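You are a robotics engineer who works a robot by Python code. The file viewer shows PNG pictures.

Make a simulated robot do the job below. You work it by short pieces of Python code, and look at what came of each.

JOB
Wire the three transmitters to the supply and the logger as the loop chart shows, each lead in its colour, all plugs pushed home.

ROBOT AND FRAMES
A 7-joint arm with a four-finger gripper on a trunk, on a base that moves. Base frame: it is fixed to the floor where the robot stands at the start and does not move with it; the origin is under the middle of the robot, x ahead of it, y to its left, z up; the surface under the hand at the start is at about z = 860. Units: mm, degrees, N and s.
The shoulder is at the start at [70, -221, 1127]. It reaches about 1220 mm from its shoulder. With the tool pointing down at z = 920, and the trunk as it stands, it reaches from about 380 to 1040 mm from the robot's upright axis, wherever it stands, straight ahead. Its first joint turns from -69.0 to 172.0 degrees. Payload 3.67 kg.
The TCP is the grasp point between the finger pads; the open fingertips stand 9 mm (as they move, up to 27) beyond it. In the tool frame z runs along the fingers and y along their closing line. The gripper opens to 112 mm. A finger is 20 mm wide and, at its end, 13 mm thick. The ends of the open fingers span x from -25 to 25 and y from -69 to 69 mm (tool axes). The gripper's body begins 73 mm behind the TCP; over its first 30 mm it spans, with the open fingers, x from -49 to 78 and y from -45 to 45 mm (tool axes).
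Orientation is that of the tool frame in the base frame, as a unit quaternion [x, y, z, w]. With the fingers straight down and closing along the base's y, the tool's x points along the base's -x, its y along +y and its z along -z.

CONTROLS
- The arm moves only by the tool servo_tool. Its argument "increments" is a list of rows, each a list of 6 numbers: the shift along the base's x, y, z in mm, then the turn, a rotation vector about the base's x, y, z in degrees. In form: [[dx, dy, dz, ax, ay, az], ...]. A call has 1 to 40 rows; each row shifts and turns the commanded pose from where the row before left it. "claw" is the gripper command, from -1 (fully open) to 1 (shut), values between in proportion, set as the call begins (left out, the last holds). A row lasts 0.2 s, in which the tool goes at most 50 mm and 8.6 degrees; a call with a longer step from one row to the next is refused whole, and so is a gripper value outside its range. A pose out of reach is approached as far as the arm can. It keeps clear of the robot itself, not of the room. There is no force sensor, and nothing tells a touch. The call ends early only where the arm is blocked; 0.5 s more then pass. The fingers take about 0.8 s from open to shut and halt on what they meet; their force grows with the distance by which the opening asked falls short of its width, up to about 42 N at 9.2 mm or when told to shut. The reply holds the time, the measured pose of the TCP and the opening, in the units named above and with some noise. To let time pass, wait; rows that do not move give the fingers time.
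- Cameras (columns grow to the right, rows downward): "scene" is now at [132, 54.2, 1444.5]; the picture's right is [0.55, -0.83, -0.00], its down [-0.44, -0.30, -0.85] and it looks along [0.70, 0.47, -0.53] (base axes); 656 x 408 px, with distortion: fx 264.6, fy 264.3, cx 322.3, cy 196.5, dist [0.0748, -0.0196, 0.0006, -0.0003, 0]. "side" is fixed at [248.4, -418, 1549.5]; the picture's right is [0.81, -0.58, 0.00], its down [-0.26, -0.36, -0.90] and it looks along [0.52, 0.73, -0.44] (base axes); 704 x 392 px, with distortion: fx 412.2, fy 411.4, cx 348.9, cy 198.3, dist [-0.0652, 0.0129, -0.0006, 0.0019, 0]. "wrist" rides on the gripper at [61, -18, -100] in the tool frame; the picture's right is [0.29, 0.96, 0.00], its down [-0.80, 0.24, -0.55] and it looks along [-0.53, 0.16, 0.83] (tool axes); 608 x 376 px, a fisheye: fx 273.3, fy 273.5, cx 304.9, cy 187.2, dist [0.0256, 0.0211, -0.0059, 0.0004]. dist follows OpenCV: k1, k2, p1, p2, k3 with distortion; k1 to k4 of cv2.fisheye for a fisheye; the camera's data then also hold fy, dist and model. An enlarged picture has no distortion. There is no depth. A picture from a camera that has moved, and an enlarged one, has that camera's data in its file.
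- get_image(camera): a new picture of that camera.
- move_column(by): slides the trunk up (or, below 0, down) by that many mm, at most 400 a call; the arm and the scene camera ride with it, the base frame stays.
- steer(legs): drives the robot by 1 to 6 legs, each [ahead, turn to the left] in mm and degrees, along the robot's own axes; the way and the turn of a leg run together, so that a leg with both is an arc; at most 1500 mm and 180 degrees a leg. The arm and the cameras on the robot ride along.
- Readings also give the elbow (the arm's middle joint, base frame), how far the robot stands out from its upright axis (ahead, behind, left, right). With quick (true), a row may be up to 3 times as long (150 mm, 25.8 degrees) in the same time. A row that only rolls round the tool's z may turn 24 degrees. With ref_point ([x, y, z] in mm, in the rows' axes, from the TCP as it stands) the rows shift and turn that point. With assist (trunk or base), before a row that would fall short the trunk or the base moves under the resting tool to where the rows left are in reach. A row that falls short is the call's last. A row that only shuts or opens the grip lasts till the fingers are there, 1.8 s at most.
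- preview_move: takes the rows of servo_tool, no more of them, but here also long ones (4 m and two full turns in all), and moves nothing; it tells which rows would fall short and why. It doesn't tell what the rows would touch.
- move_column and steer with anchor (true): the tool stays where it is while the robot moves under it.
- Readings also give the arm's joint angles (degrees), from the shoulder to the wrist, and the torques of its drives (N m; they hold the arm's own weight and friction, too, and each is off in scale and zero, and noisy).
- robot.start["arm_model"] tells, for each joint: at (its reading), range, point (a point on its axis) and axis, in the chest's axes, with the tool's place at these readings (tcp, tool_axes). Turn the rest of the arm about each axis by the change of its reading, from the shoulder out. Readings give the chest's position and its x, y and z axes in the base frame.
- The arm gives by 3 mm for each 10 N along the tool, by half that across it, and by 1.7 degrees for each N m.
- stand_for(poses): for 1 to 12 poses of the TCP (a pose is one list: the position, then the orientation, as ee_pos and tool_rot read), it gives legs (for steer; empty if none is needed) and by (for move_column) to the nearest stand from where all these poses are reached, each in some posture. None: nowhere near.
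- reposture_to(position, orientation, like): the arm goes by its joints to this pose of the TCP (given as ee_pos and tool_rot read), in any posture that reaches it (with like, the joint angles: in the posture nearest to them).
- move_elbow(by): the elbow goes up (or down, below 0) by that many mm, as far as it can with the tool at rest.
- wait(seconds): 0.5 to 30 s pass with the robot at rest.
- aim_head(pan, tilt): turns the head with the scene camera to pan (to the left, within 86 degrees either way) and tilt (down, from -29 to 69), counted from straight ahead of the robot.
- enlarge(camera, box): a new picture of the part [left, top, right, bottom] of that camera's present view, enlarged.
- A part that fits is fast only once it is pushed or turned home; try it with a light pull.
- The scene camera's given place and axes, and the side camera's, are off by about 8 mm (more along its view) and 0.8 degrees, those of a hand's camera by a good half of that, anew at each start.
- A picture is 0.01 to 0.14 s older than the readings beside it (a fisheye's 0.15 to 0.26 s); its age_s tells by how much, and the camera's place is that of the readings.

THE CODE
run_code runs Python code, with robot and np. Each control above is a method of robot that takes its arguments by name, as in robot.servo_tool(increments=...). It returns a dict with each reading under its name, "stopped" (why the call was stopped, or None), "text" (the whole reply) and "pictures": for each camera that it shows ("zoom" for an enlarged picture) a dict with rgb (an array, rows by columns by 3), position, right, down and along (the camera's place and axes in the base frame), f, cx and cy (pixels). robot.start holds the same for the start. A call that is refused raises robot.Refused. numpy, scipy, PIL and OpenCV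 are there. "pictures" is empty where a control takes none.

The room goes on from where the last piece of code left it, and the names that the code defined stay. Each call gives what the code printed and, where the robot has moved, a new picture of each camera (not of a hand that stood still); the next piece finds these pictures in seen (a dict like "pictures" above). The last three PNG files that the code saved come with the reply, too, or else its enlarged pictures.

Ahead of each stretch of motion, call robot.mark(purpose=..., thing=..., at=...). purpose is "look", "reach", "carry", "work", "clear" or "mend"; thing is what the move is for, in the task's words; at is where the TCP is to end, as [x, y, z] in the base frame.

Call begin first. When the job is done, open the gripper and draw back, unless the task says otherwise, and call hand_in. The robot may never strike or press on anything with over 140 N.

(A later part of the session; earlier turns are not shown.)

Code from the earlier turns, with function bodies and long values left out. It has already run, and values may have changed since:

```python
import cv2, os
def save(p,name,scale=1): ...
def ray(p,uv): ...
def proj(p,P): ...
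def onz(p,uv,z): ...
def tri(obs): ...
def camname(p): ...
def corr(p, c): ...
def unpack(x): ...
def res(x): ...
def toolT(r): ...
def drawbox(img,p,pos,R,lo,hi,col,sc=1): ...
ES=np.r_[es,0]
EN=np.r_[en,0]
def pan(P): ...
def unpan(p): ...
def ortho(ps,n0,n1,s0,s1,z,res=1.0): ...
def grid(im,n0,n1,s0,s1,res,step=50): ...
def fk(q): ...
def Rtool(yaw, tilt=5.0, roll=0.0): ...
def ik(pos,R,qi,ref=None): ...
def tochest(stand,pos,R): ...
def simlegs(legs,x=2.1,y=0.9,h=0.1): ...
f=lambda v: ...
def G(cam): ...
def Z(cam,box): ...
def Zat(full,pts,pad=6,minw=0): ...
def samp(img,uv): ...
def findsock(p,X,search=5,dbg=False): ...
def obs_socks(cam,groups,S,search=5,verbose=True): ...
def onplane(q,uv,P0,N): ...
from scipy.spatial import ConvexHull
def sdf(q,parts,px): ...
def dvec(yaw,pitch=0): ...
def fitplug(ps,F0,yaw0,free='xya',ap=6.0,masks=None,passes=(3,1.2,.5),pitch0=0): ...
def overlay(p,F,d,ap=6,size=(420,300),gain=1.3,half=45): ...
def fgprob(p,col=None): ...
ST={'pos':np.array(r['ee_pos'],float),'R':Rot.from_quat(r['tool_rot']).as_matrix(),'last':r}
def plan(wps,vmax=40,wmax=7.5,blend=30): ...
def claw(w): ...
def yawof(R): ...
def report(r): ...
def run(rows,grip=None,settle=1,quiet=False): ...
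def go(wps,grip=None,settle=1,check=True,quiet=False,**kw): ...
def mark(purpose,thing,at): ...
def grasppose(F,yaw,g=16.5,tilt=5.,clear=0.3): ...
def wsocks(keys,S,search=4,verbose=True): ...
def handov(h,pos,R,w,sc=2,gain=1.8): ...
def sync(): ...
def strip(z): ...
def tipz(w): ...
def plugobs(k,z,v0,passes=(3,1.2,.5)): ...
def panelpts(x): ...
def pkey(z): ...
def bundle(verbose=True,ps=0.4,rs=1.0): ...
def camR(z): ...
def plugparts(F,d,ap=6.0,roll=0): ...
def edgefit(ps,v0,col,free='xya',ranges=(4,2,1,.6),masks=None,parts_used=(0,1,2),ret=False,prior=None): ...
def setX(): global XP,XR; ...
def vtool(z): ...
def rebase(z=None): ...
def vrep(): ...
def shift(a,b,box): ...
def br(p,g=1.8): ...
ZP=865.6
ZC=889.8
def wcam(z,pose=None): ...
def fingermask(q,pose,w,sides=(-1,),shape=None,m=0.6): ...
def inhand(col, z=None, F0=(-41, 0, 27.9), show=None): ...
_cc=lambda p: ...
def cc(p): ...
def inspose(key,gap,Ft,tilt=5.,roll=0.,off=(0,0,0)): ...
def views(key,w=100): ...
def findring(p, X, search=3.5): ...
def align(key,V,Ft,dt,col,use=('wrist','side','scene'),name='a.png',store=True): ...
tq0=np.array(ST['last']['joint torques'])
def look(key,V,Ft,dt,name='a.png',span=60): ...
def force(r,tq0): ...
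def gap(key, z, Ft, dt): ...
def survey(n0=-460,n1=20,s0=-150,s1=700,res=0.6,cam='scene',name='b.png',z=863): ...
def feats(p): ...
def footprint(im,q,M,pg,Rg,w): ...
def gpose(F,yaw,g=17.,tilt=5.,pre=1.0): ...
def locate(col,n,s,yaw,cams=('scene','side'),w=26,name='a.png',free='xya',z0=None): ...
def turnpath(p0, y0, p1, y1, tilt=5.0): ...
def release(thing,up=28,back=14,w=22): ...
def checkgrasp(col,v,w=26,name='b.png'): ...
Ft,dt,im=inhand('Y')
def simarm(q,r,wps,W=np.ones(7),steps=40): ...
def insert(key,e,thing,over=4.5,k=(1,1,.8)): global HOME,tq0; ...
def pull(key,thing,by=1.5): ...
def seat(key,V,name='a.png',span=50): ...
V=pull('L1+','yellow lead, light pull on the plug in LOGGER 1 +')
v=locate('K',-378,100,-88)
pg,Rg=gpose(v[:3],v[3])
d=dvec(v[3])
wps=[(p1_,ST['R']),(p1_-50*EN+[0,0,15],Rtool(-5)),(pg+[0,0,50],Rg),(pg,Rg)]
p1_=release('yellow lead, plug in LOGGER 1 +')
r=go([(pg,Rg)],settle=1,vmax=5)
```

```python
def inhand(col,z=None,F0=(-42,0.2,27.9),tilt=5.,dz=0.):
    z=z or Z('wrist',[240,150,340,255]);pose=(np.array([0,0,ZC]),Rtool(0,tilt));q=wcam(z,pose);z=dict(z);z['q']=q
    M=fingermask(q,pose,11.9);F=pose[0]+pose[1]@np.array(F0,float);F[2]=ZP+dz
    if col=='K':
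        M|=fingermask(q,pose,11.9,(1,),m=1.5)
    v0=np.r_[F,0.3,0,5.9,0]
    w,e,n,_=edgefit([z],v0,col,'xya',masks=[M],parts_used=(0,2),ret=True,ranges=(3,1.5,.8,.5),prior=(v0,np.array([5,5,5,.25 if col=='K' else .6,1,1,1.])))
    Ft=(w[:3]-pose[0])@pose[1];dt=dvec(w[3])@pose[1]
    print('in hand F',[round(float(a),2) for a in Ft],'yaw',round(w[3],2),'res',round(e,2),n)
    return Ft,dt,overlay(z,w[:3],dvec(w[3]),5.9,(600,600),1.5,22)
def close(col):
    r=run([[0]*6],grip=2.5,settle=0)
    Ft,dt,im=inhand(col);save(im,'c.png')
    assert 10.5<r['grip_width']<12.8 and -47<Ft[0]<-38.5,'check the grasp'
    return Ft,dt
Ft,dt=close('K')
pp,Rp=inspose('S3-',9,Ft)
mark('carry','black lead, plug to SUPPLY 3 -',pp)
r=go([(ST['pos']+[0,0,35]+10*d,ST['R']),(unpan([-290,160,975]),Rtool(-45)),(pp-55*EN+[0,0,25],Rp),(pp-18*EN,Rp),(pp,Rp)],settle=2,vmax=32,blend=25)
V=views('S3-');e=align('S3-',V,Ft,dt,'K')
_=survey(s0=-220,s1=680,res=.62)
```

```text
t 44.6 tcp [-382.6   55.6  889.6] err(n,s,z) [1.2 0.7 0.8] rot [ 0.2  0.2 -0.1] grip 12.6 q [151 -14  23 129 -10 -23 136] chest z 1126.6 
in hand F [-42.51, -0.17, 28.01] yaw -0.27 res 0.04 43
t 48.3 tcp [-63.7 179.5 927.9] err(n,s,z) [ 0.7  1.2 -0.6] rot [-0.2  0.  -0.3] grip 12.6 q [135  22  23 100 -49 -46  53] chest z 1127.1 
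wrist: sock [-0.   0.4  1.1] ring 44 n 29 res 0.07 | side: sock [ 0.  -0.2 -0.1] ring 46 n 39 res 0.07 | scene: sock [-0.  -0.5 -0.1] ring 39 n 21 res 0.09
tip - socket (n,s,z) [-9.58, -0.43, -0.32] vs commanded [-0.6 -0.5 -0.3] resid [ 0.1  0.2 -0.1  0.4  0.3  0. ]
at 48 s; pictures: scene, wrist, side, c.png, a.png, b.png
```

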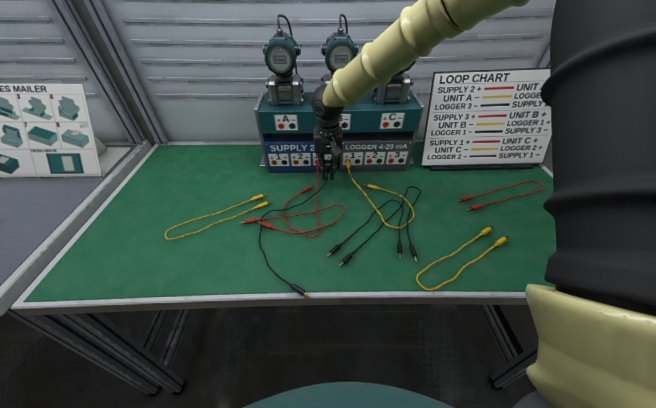

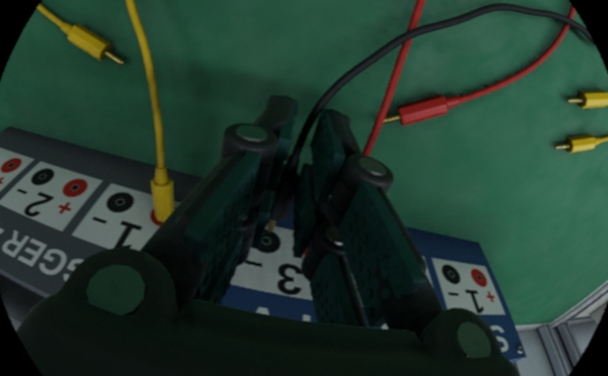

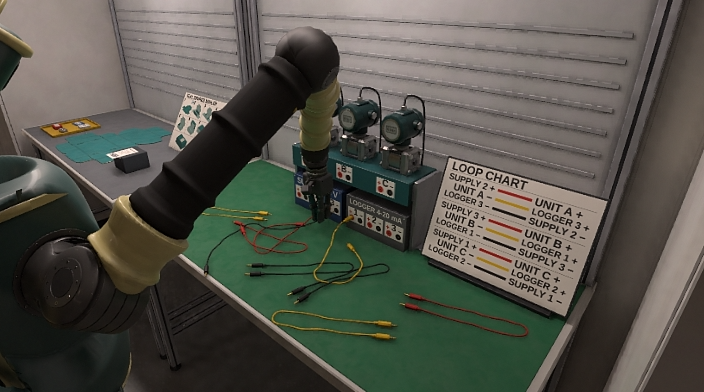

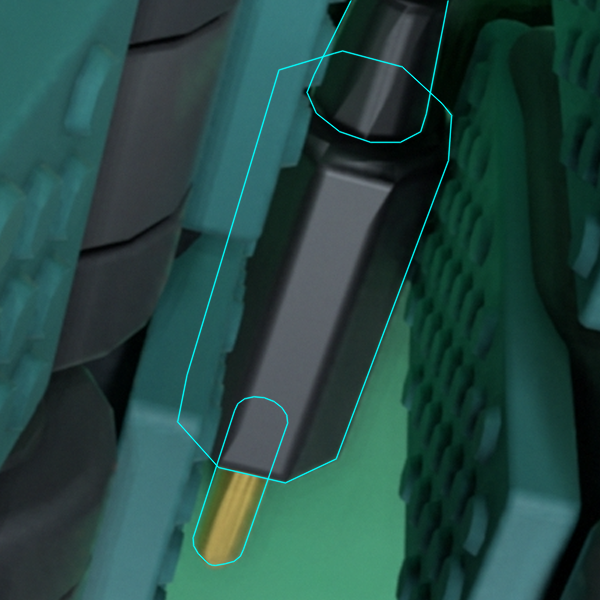

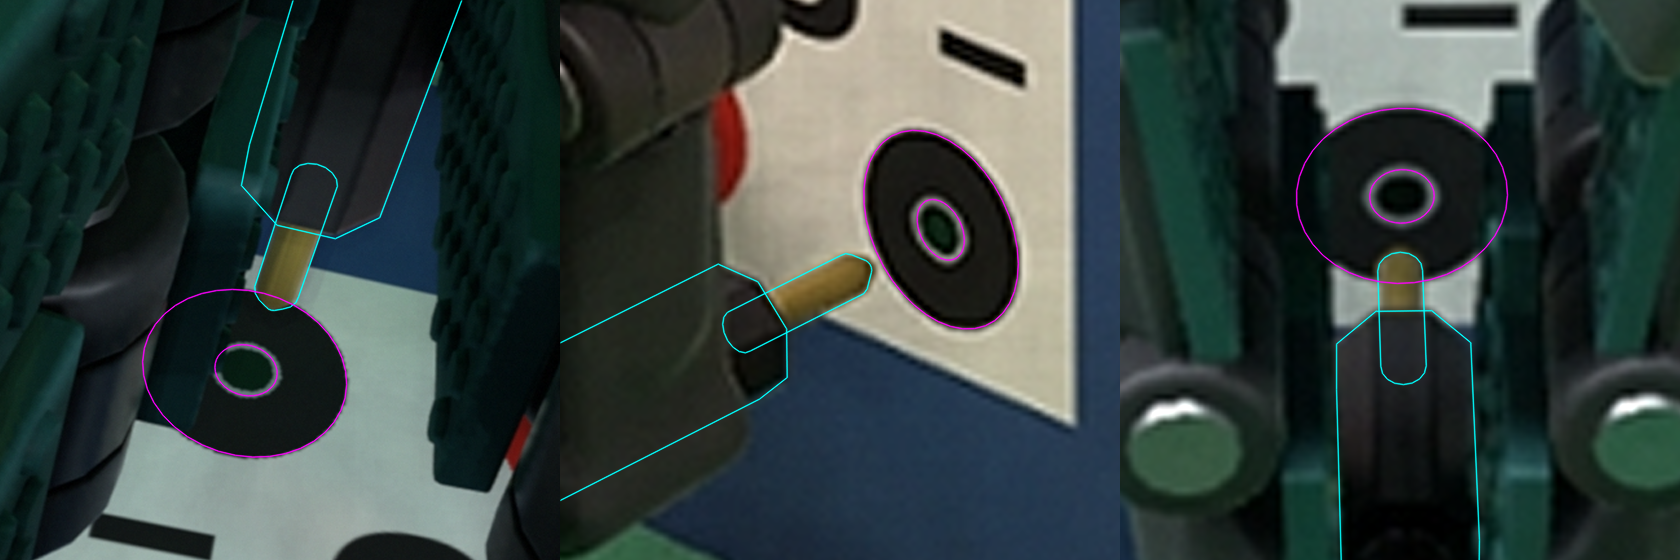

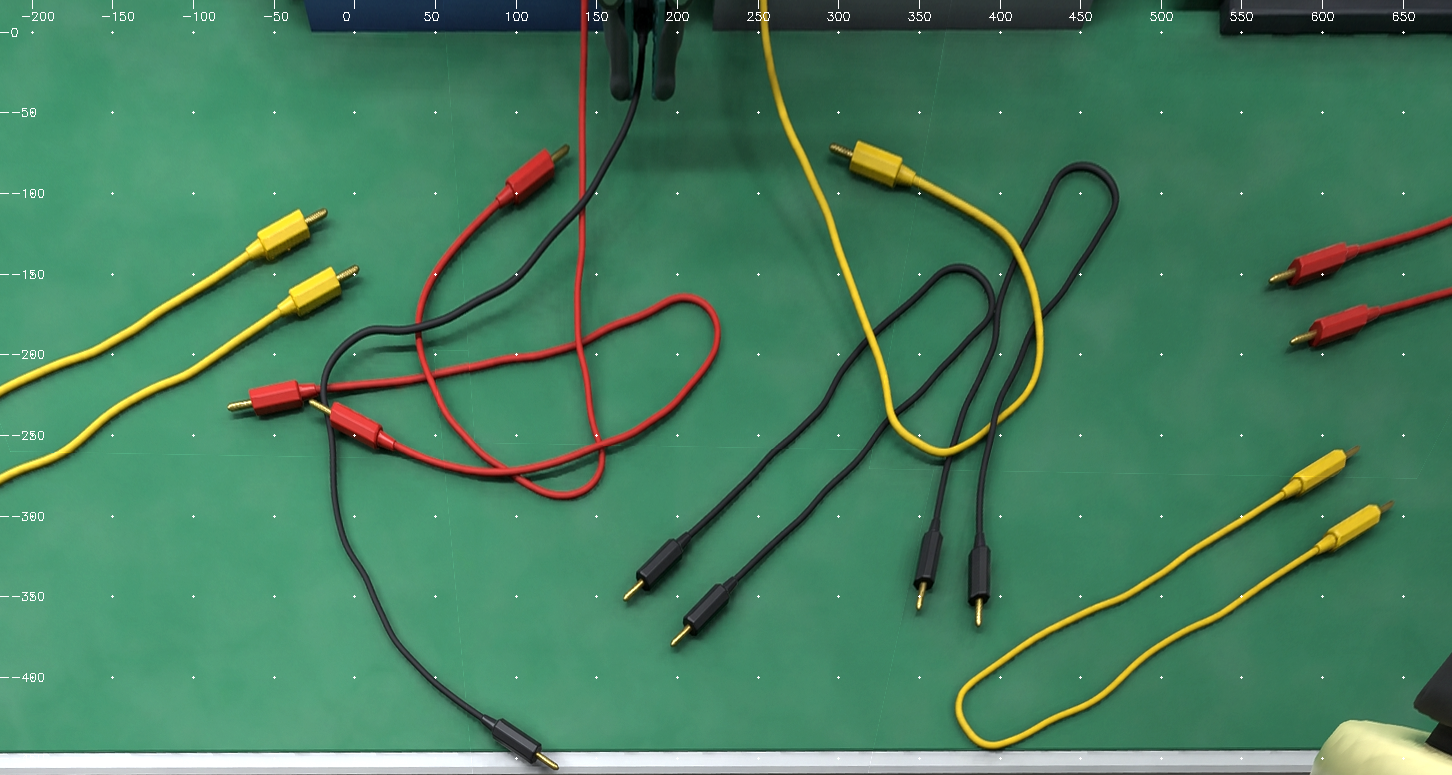

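```python
def plugin(key,e,lead,label):
    V=insert(key,e,f'{lead}, push the plug into {label}');a=seat(key,V,None);f=force(ST['last'],tq0);g=gap(key,V['wrist'],Ft,dt)
    p,_=toolT(ST['last']);lag=(p-ST['pos'])@EN
    if f[0]>24 or lag<-8 or f[0]<7: save(a,'a.png');raise RuntimeError('look at this before pulling')
    V=pull(key,f'{lead}, light pull on the plug in {label}');save(np.vstack([a,seat(key,V,None)]),'a.png')
plugin('S3-',e,'black lead','SUPPLY 3 -')
_=survey(s0=-220,s1=680,n0=-500,res=.62)
v=locate('K',-446,112,-122,name='c.png')
```

```text
t 50.0 tcp [-37.2 178.8 928.7] err(n,s,z) [-2.8  0.1 -0. ] rot [-0.4  0.3 -0.2] grip 12.0 q [132  22  23  96 -48 -48  50] chest z 1127.4 
force [12.4 -0.2  1.9] gap (-0.19, 0.01, 21, np.float64(9.66))
t 50.7 tcp [-37.4 178.6 928.3] err(n,s,z) [ 2.9 -0.1 -0.4] rot [-0.1  0.  -0.4] grip 12.0 q [133  22  23  96 -48 -47  51] chest z 1128.2 
force [-4.9 -1.8  3.8] gap (-0.13, 0.04, 21, np.float64(9.69))
plug [-463.9  127.2  865.6] yaw -124.2 pitch 0.0 res 0.15 | each [([-462.8, 127.5], -122.6), ([-463.7, 126.9], -124.5)]
at 51 s; pictures: scene, wrist, side, a.png, b.png, c.png
```

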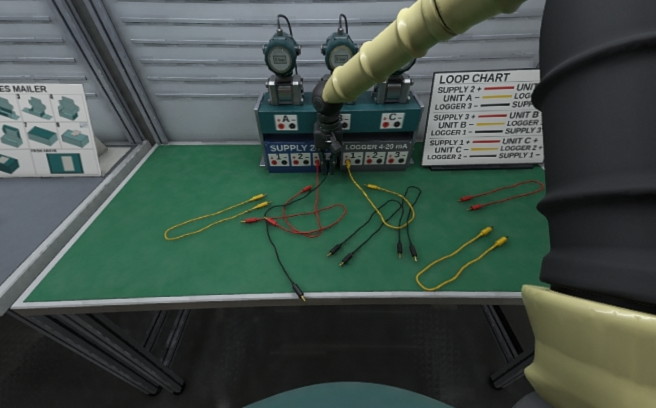

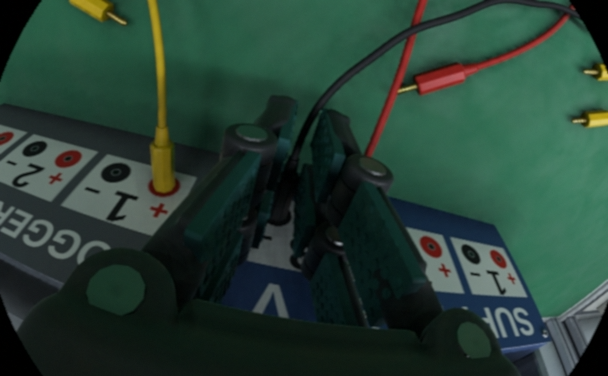

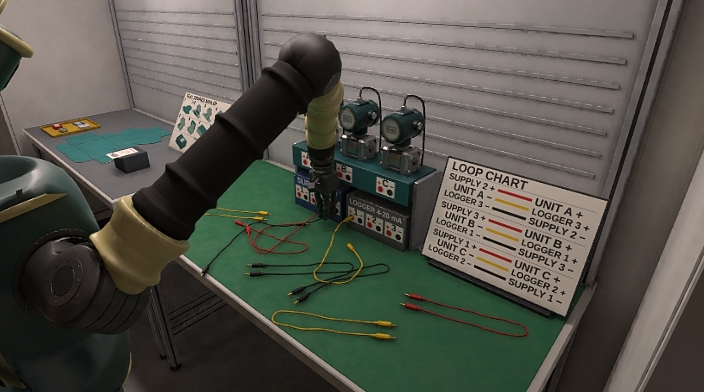

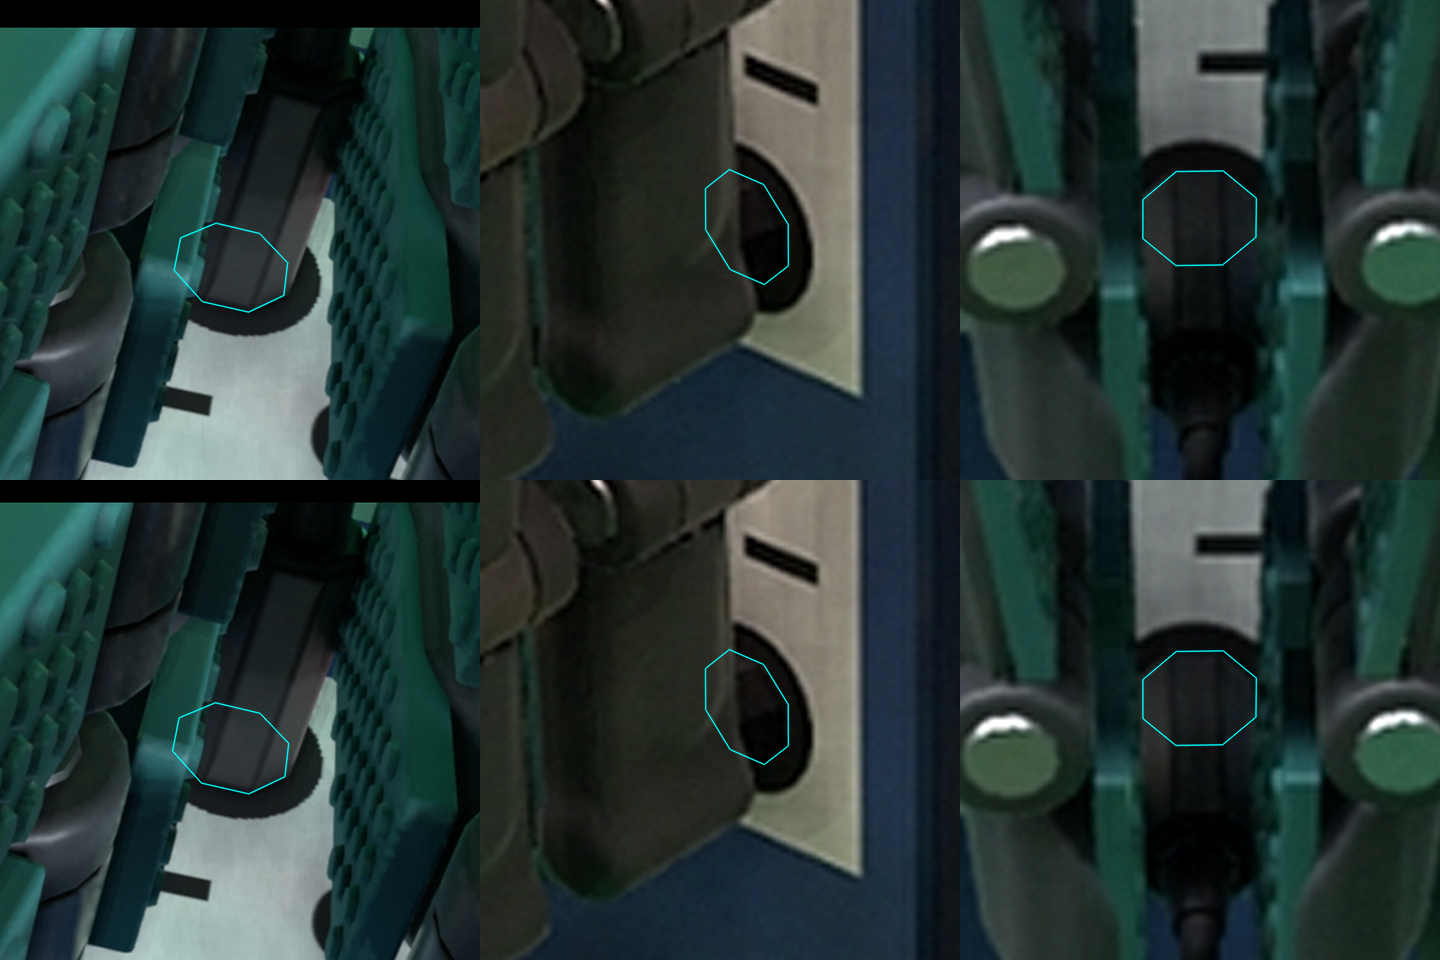

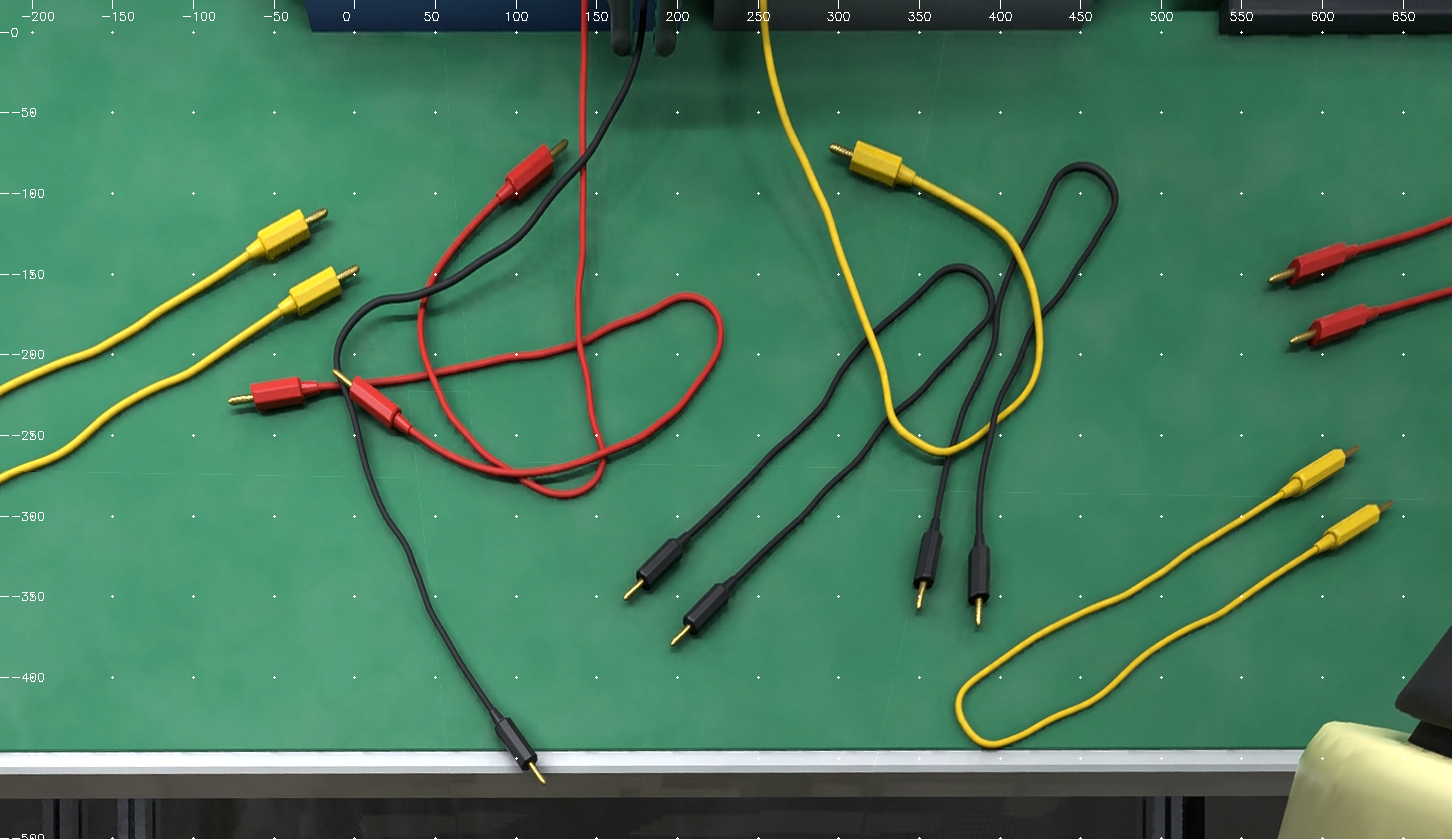

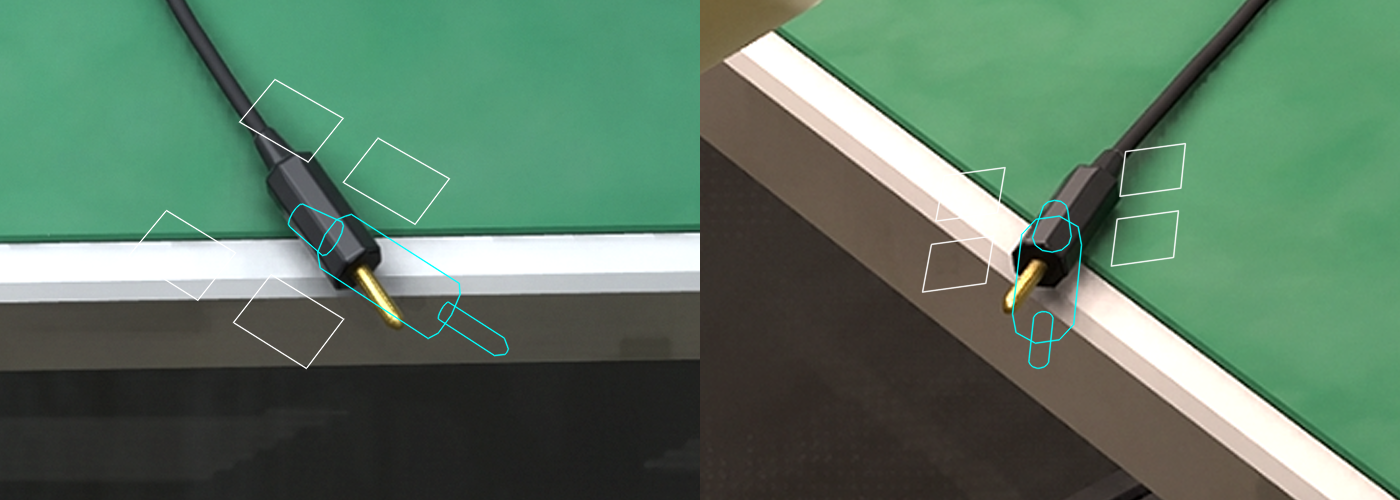

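```python
def locate(col,n,s,yaw,cams=('scene','side'),w=26,name='a.png',free='xya',z0=None,region=True,g=17.,pitch=0,ranges=(1.5,1,.6)):
    F=unpan([n,s,z0 or ZP]);d=dvec(yaw);ps=[Zat(G(c),[F+40*d,F-75*d,F+35*ES,F-35*ES],3,105) for c in cams]
    v=fitplug(ps,F,yaw,'xya',passes=(3,1.2)) if region else np.r_[F,yaw,pitch,5.9];v[5]=5.9
    v,e,m,_=edgefit(ps,v,col,free,ranges=ranges if region else (3,2,1,.6),ret=True)
    each=[edgefit([p],v,col,'xya',ranges=(1.2,.6)) for p in ps]
    print('plug',pan(v[:3]),'yaw',round(v[3],1),'pitch',round(v[4],1),'roll',round(v[6],1),'res',round(e,2),'| each',[(list(pan(x[:3])[:2].round(1).tolist()),round(float(x[3]),1)) for x in each])
    pg,Rg=gpose(v[:3],v[3],g);ims=[]
    for p in ps:
        q=cc(p);c=proj(q,v[:3]-25*dvec(v[3]));k=q['f']/((v[:3]-q['position'])@q['along']);sc=700/(150*k);M=np.array([[sc,0,350-sc*c[0]],[0,sc,250-sc*c[1]]])
        im=cv2.warpAffine(br(p,1.3),M,(700,500),flags=cv2.INTER_CUBIC)
        for P in plugparts(v[:3],dvec(v[3],v[4]),5.9,np.radians(v[6])):
            uv=proj(q,P);cv2.polylines(im,[np.round((uv[ConvexHull(uv).vertices]@M[:,:2].T+M[:,2])*16).astype(np.int32)],True,(0,255,255),1,cv2.LINE_AA,4)
        footprint(im,q,M,pg,Rg,w);ims.append(im)
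    save(np.hstack(ims),name)
    return v
v=locate('K',-452,108.5,-146,region=False)
pg,Rg=gpose(v[:3],v[3]);d=dvec(v[3])
p1_=ST['pos']+[0,0,28]-14*EN
wps=[(p1_,ST['R']),(p1_-60*EN+[0,0,25],Rtool(-15))]+turnpath(p1_-60*EN+[0,0,25],-15,pg+[0,0,50],v[3])+[(pg,Rg)]
for o in simarm(ST['last']['joint angles'],ST['last'],wps): print(o)
rows=plan(wps);print(len(rows),robot.preview_move(increments=rows[:40].tolist())['text'])
r_=ST['last'];pc=np.array(r_['chest position']);Rc=np.array(r_['chest axes']).T
for qi in([151,-20,23,129,-10,-23,165],[151,-23,0,129,30,-23,140]):
    q,e_=ik(Rc.T@(pg-pc),Rc.T@Rg,np.radians(qi));print(np.degrees(q).round(),e_,pan(pc+Rc@fk(q)[2][3]))
```

```text
plug [-455.   108.6  865.6] yaw -145.0 pitch 0.0 roll 0.0 res 0.22 | each [([-454.9, 108.6], -145.0), ([-453.4, 108.7], -145.0)]
(array([136.,  23.,  23.,  98., -48., -48.,  51.]), array([-358.,  452., 1453.]))
(array([143.,  20.,  20., 107., -44., -46.,  67.]), array([-401.,  437., 1503.]))
(array([152.,  -1.,  14., 122., -18., -34., 124.]), array([-498.,  275., 1572.]))
(array([161., -16.,  19., 134.,  17., -29., 168.]), array([-607.,  164., 1585.]))
(array([154., -17.,  19., 134.,  18., -22., 168.]), array([-563.,  143., 1558.]))
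23 would fall short: row 22, 23 (row 22: the arm would meet the robot's body; short by 5.0 mm and 0.0 degrees; another posture of the arm reaches the last pose; with assist the robot looks for a place from which the rows are in reach)
[154. -16.  20. 134.  13. -22. 172.] 0.0023629599895861834 [-554.5  152.9 1559.2]
[156. -23.  16. 134.  34. -25. 153.] 0.0035397945722342185 [-597.8  101.5 1548.7]
at 51 s; pictures: scene, wrist, side, a.png
```

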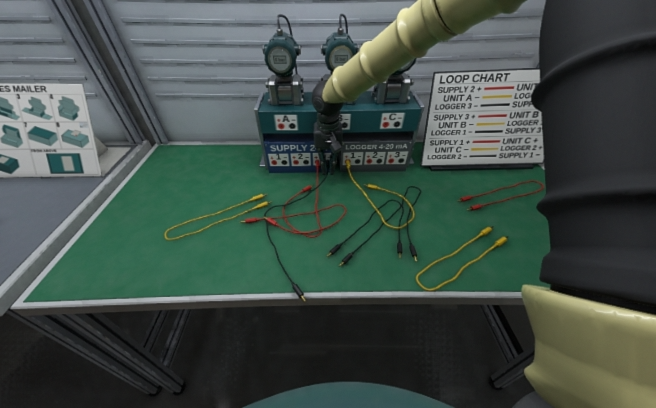

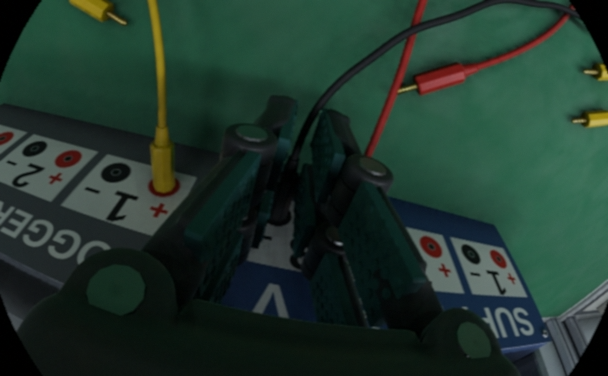

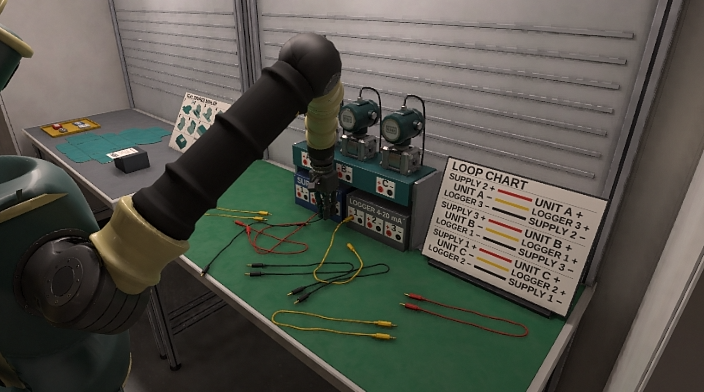

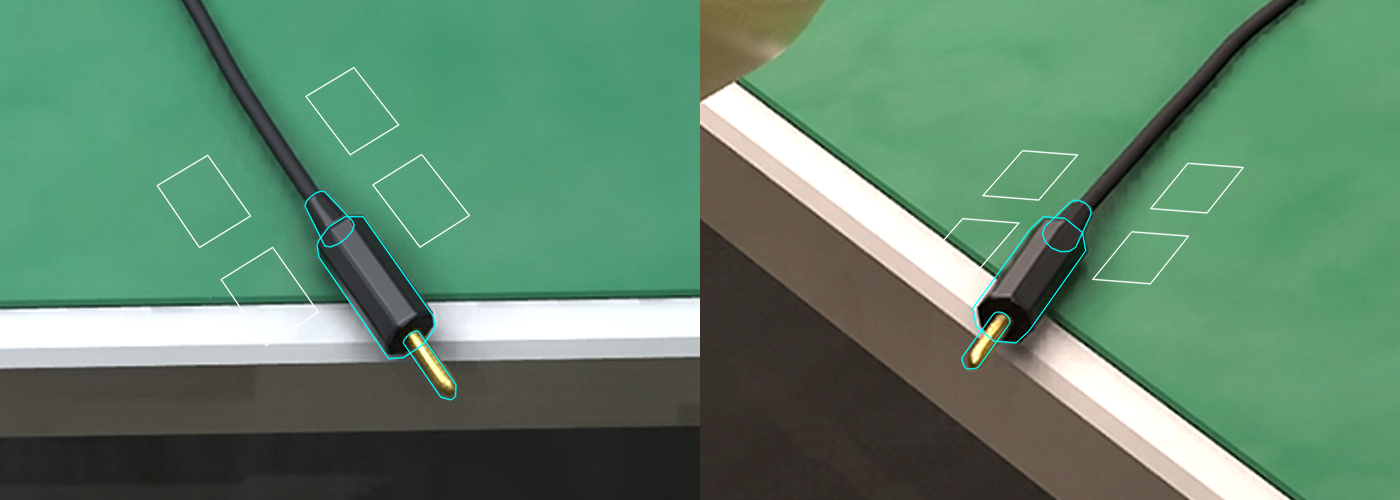

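```python
def prev(wps,**kw):
    rows=plan(wps,**kw);return len(rows),robot.preview_move(increments=rows[:40].tolist())['text']
for yaw,hv in[(-145,25),(-140,25),(-135,25),(-130,25)]:
    pg,Rg=gpose(v[:3],v[3]);M=v[:3]-23*d;Rg=Rtool(yaw);pg=M-Rg@[-19,0,27.9];pg[2]=ZC-1
    wps=[(p1_,ST['R']),(p1_-60*EN+[0,0,10],Rtool(-15))]+turnpath(p1_-60*EN+[0,0,10],-15,pg+[0,0,hv],yaw)+[(pg,Rg)]
    print(yaw,hv,prev(wps,blend=12),simarm(ST['last']['joint angles'],ST['last'],wps)[-2:])
```

```text
-145 25 (23, "would fall short: row 22 (row 22: the arm would meet the robot's body; short by 8.0 mm and 2.0 degrees; another posture of the arm reaches the last pose; with assist the robot looks for a place from which the rows are in reach)") [(array([157., -16.,  19., 134.,  17., -25., 169.]), array([-584.,  155., 1573.])), (array([154., -17.,  19., 134.,  17., -22., 168.]), array([-562.,  144., 1558.]))]
-140 25 (22, 'every row is in reach') [(array([157., -16.,  20., 134.,  15., -25., 166.]), array([-583.,  156., 1573.])), (array([154., -17.,  20., 134.,  15., -22., 166.]), array([-561.,  145., 1558.]))]
-135 25 (21, 'every row is in reach') [(array([157., -16.,  21., 134.,  13., -25., 163.]), array([-582.,  158., 1574.])), (array([154., -17.,  20., 134.,  13., -22., 163.]), array([-561.,  146., 1559.]))]
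-130 25 (21, 'every row is in reach') [(array([157., -16.,  21., 134.,  11., -24., 161.]), array([-581.,  160., 1574.])), (array([154., -16.,  21., 134.,  11., -21., 161.]), array([-561.,  147., 1559.]))]
at 51 s; pictures: scene, wrist, side
```

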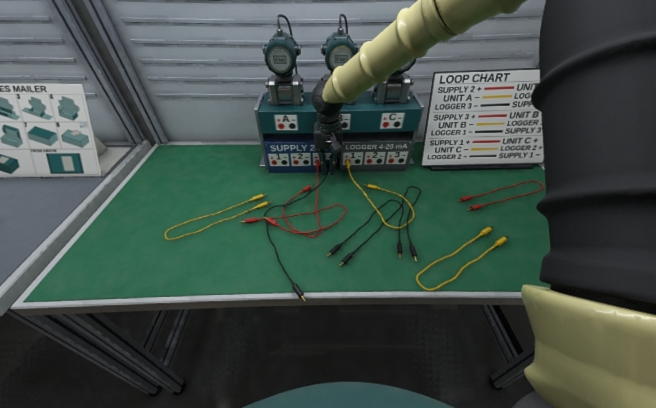

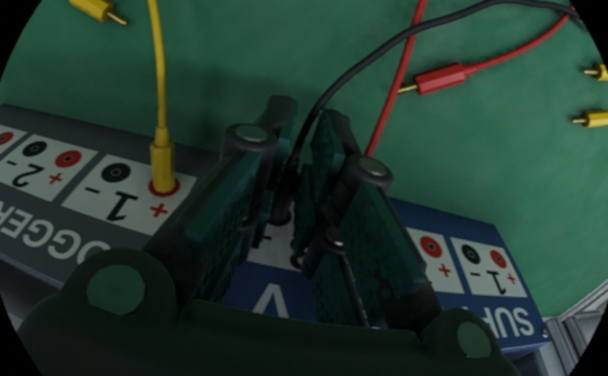

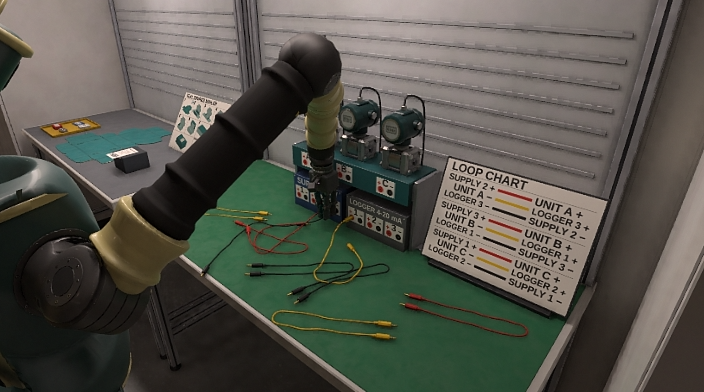

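```python
yaw=-138;Rg=Rtool(yaw);pg=M-Rg@[-19,0,27.9];pg[2]=ZC-1
p1_=release('black lead, plug in SUPPLY 3 -',w=21)
mark('reach','black lead, second plug (for LOGGER 1 -)',pg)
wps=[(p1_,ST['R']),(p1_-60*EN+[0,0,10],Rtool(-15))]+turnpath(p1_-60*EN+[0,0,10],-15,pg+[0,0,27],yaw)+[(pg+[0,0,5],Rg)]
r=go(wps,grip=None,settle=0,blend=12,quiet=True) if False else None
rows=plan(wps,blend=12)
run(rows[:3],settle=0,quiet=True) if False else None
r=run(rows,grip=25,settle=0,quiet=True)
r=go([(pg,Rg)],settle=1,vmax=5);print(r['joint torques'])
u,Ft0=checkgrasp('K',v,w=25)
```

```text
t 57.1 tcp [-420.6   81.7  889.4] err(n,s,z) [-0.3  0.6  0.6] rot [0.1 0.2 0.1] grip 25.1 q [154 -14  21 134   7 -22 172] chest z 1126.5 
[36.34, 10.83, -2.33, -7.93, 0.12, -0.28, -0.01]
plug in open hand [-40.2  -1.2  27.8] dyaw -6.0 res 0.14 95 shift [2.3 0.  0. ]
at 57 s; pictures: scene, wrist, side, b.png
```

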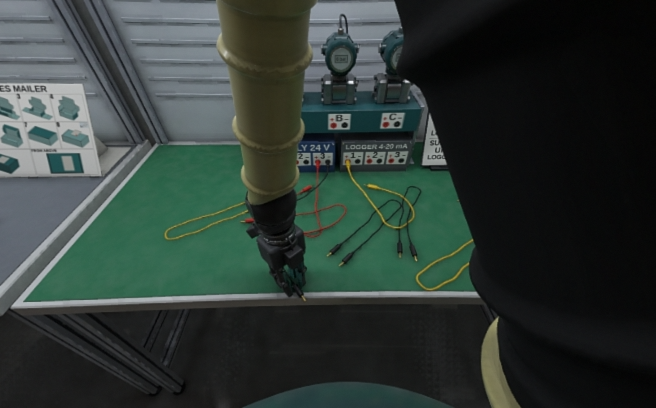

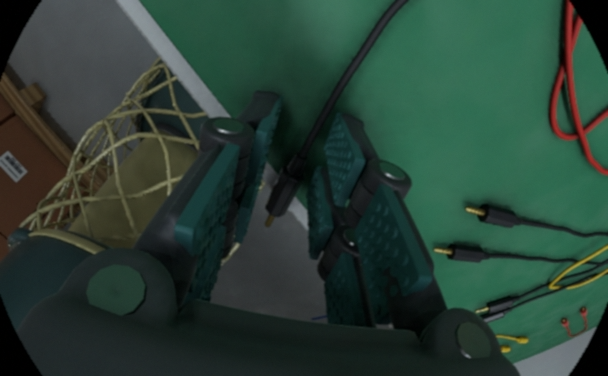

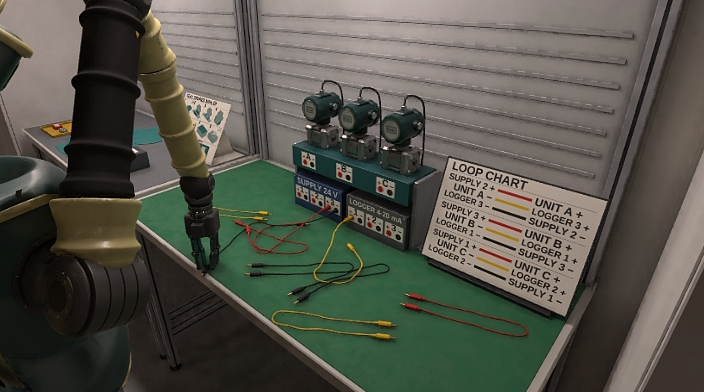

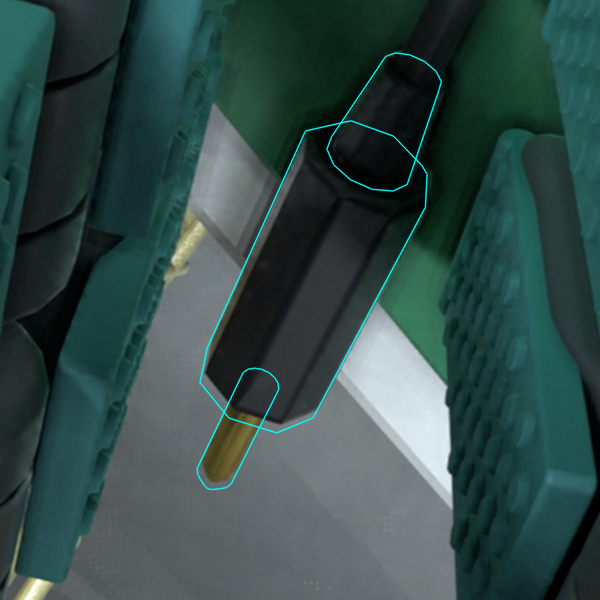

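```python
r=go([(ST['pos']-2.8*dvec(-138),ST['R'])],settle=0,vmax=6,quiet=True)
r=run([[0]*6],grip=2.5,settle=0)
Ft,dt,im=inhand('K');z=Z('wrist',[240,150,340,255]);save(np.hstack([im,cv2.resize(br(z,2),(600,600))]),'c.png')
```

```text
t 58.6 tcp [-418.2   79.3  889.9] err(n,s,z) [-0.1  0.   1.1] rot [ 0.1 -0.  -0.1] grip 12.5 q [154 -14  21 134   7 -22 172] chest z 1126.4 
in hand F [-45.14, 0.8, 28.24] yaw 0.31 res 0.12 29
at 59 s; pictures: scene, wrist, side, c.png
```

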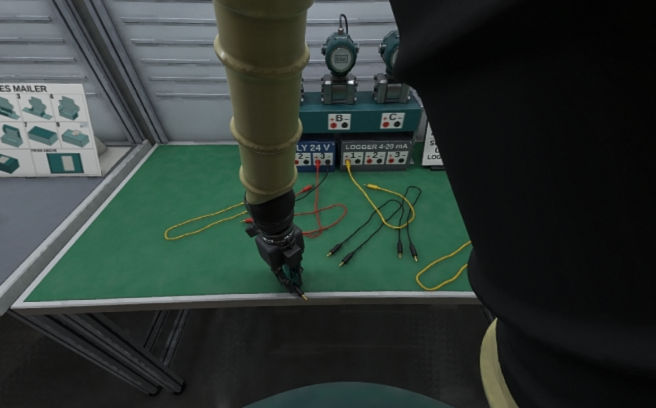

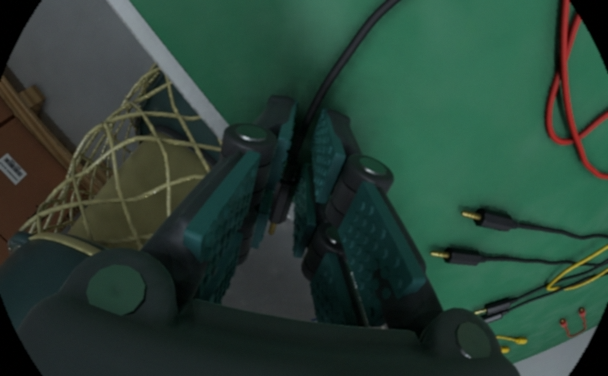

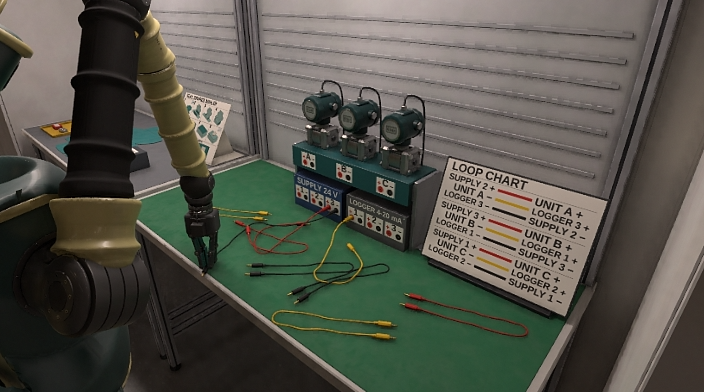

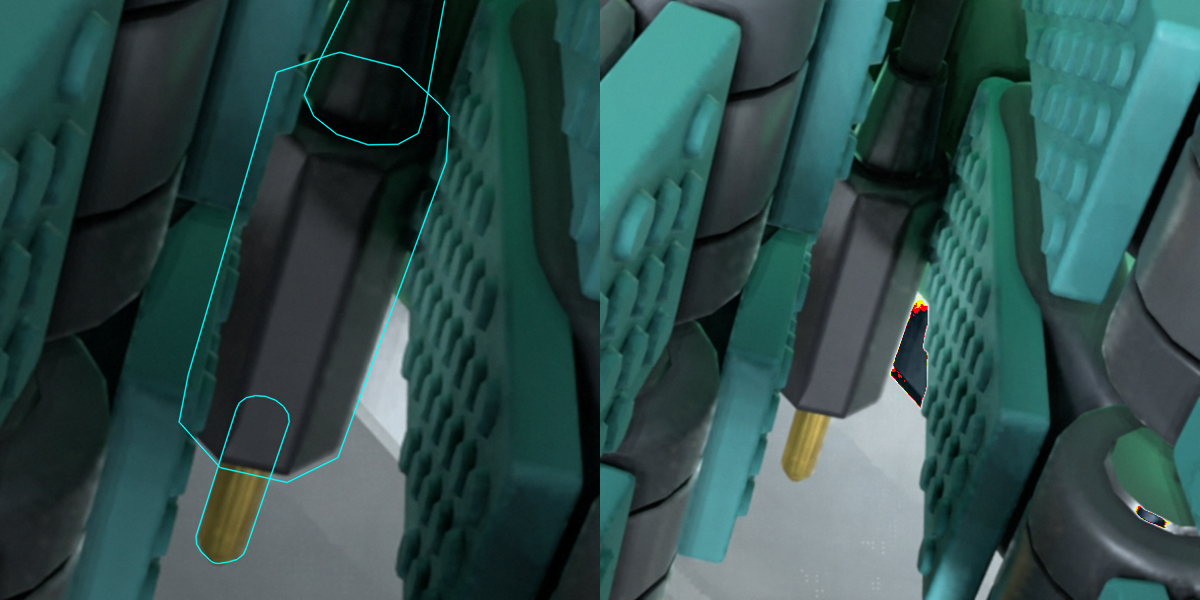

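```python
def br(p,g=1.8): return np.clip(p['rgb'].astype(np.float32)*g,0,255).astype(np.uint8)
Ft=np.array([-44.7,0.4,28.1])
pp,Rp=inspose('L1-',9,Ft)
mark('carry','black lead, plug to LOGGER 1 -',pp)
wps=[(ST['pos']+[0,0,22]+8*EN,Rtool(-133)),(unpan([-345,150,1000]),Rtool(-85)),(unpan([-220,265,1000]),Rtool(-20)),(pp-50*EN+[0,0,25],Rp),(pp-15*EN,Rp),(pp,Rp)]
print(prev(wps,vmax=32,blend=20))
r=go(wps,settle=2,vmax=32,blend=20)
V=views('L1-');e=align('L1-',V,Ft,dt,'K')
_=survey(s0=-220,s1=680,res=.62)
```

```text
(23, 'every row is in reach')
t 63.8 tcp [-66.2 278.7 927. ] err(n,s,z) [ 0.2 -2.2 -1.4] rot [-0.1  0.  -0.1] grip 12.0 q [138  31  18 103 -54 -47  49] chest z 1126.6 
wrist: sock [-0.   1.5  0.1] ring 42 n 29 res 0.03 | side: sock [ 0.  -0.2 -0.1] ring 48 n 35 res 0.09 | scene: sock [ 0.  -0.2  0.2] ring 12 n 3 res 0.00
tip - socket (n,s,z) [-10.19, -1.13, 1.34] vs commanded [-1.2 -1.   1.3] resid [-1.1 -1.1 -0.2 -0.9 -2.7 -1.4]
at 64 s; pictures: scene, wrist, side, a.png, b.png
```

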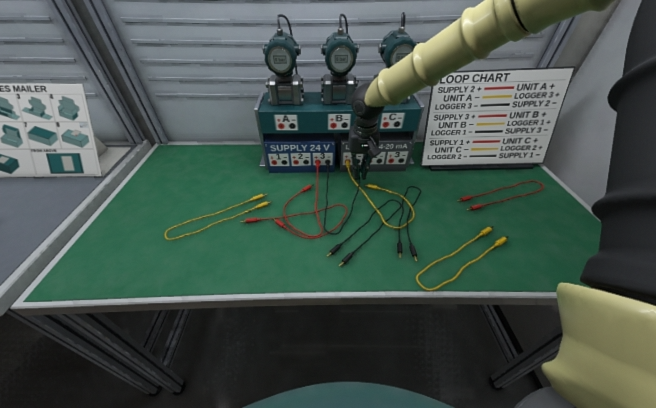

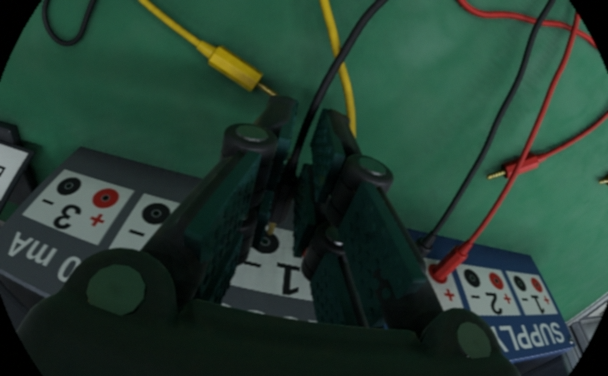

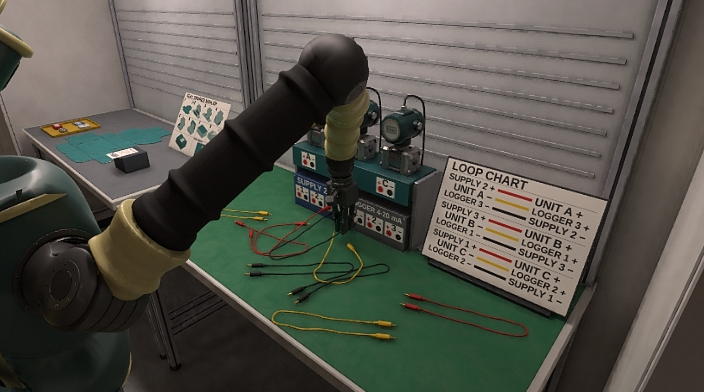

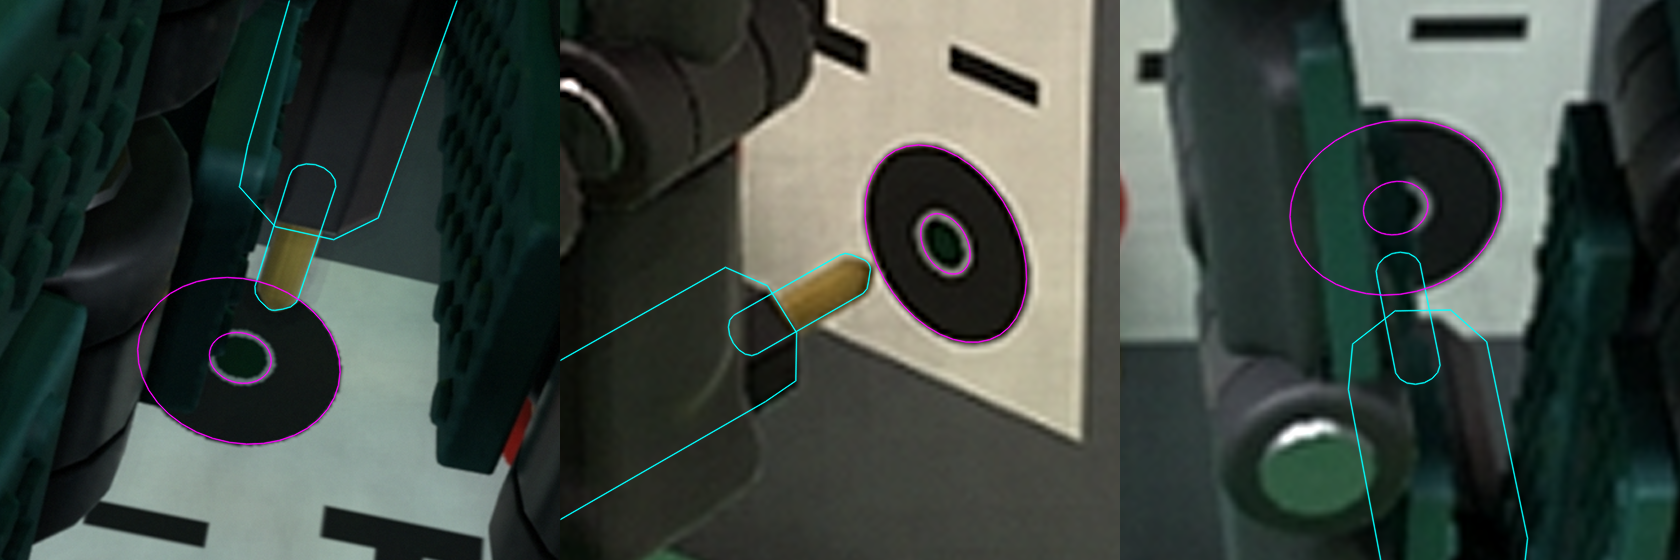

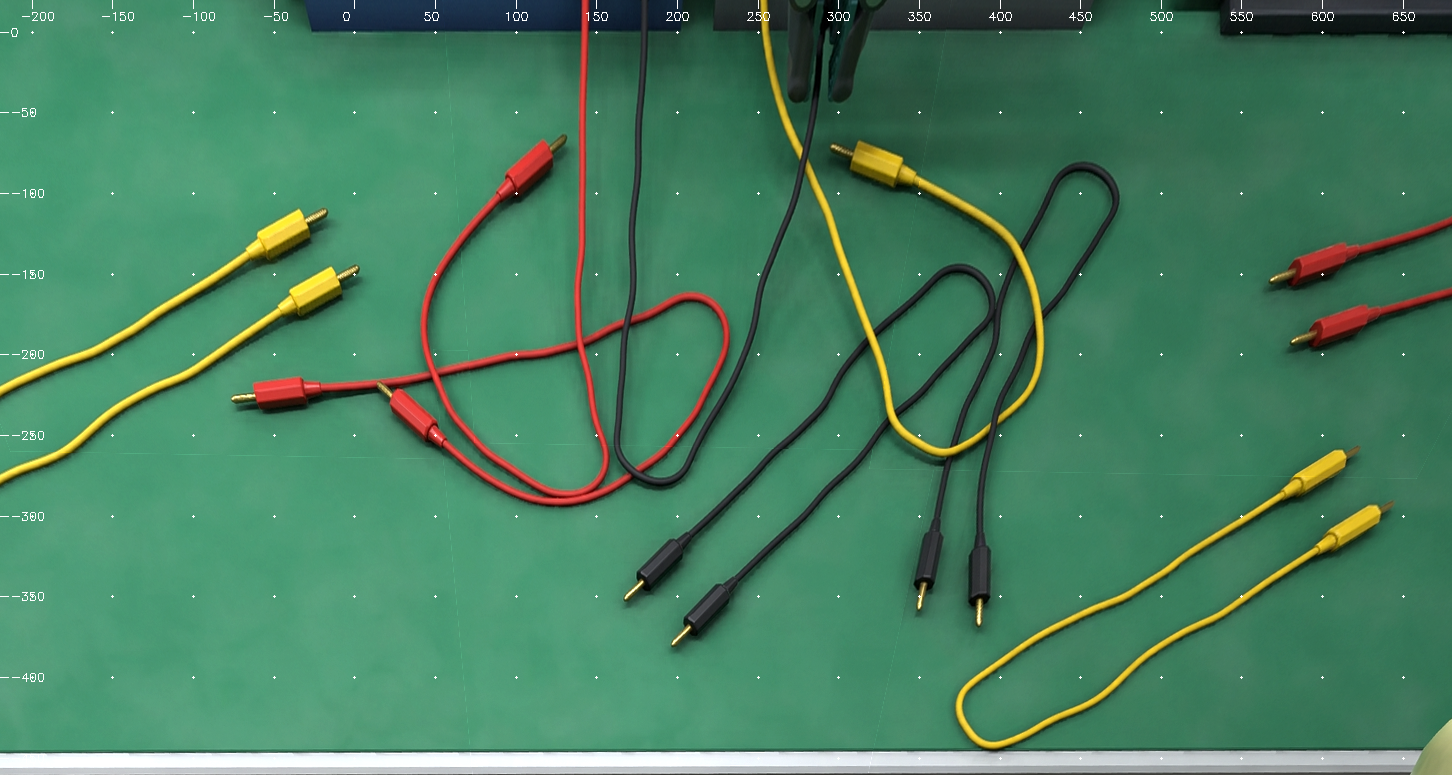

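```python
e=align('L1-',V,Ft,dt,'K',use=('wrist','side'),name='c.png')
assert abs(e[1])<2.5 and abs(e[2])<2.5
plugin('L1-',e,'black lead','LOGGER 1 -')
v=locate('Y',-76,309,70,name='b.png')
```

```text
wrist: sock [-0.   1.5  0.1] ring 42 n 29 res 0.03 | side: sock [ 0.  -0.2 -0.1] ring 48 n 35 res 0.09 | scene: unused (12)
tip - socket (n,s,z) [-9.6, -1.35, 0.91] vs commanded [-0.6 -1.3  0.9] resid [ 0.1 -0.3  0.6 -0.6]
t 65.4 tcp [-39.8 280.7 927.3] err(n,s,z) [-3.5 -1.4 -0.4] rot [-0.2  0.6  0.2] grip 12.0 q [136  31  20  99 -52 -49  45] chest z 1127.2 
force [11.4  3.1  3.8] gap (1.4, 0.34, 27, np.float64(9.67))
t 66.2 tcp [-39.8 281.3 926.6] err(n,s,z) [ 2.6 -0.9 -1.1] rot [-0.   0.   0.3] grip 12.0 q [136  31  19 100 -53 -48  46] chest z 1126.7 
force [-5.5  2.1  4.5] gap (0.05, 0.39, 26, np.float64(9.81))
plug [-79.3 308.7 865.6] yaw 68.3 pitch 0.0 roll 0.0 res 0.11 | each [([-79.3, 308.4], 68.7), ([-79.7, 309.3], 68.3)]
at 66 s; pictures: scene, wrist, side, c.png, a.png, b.png
```

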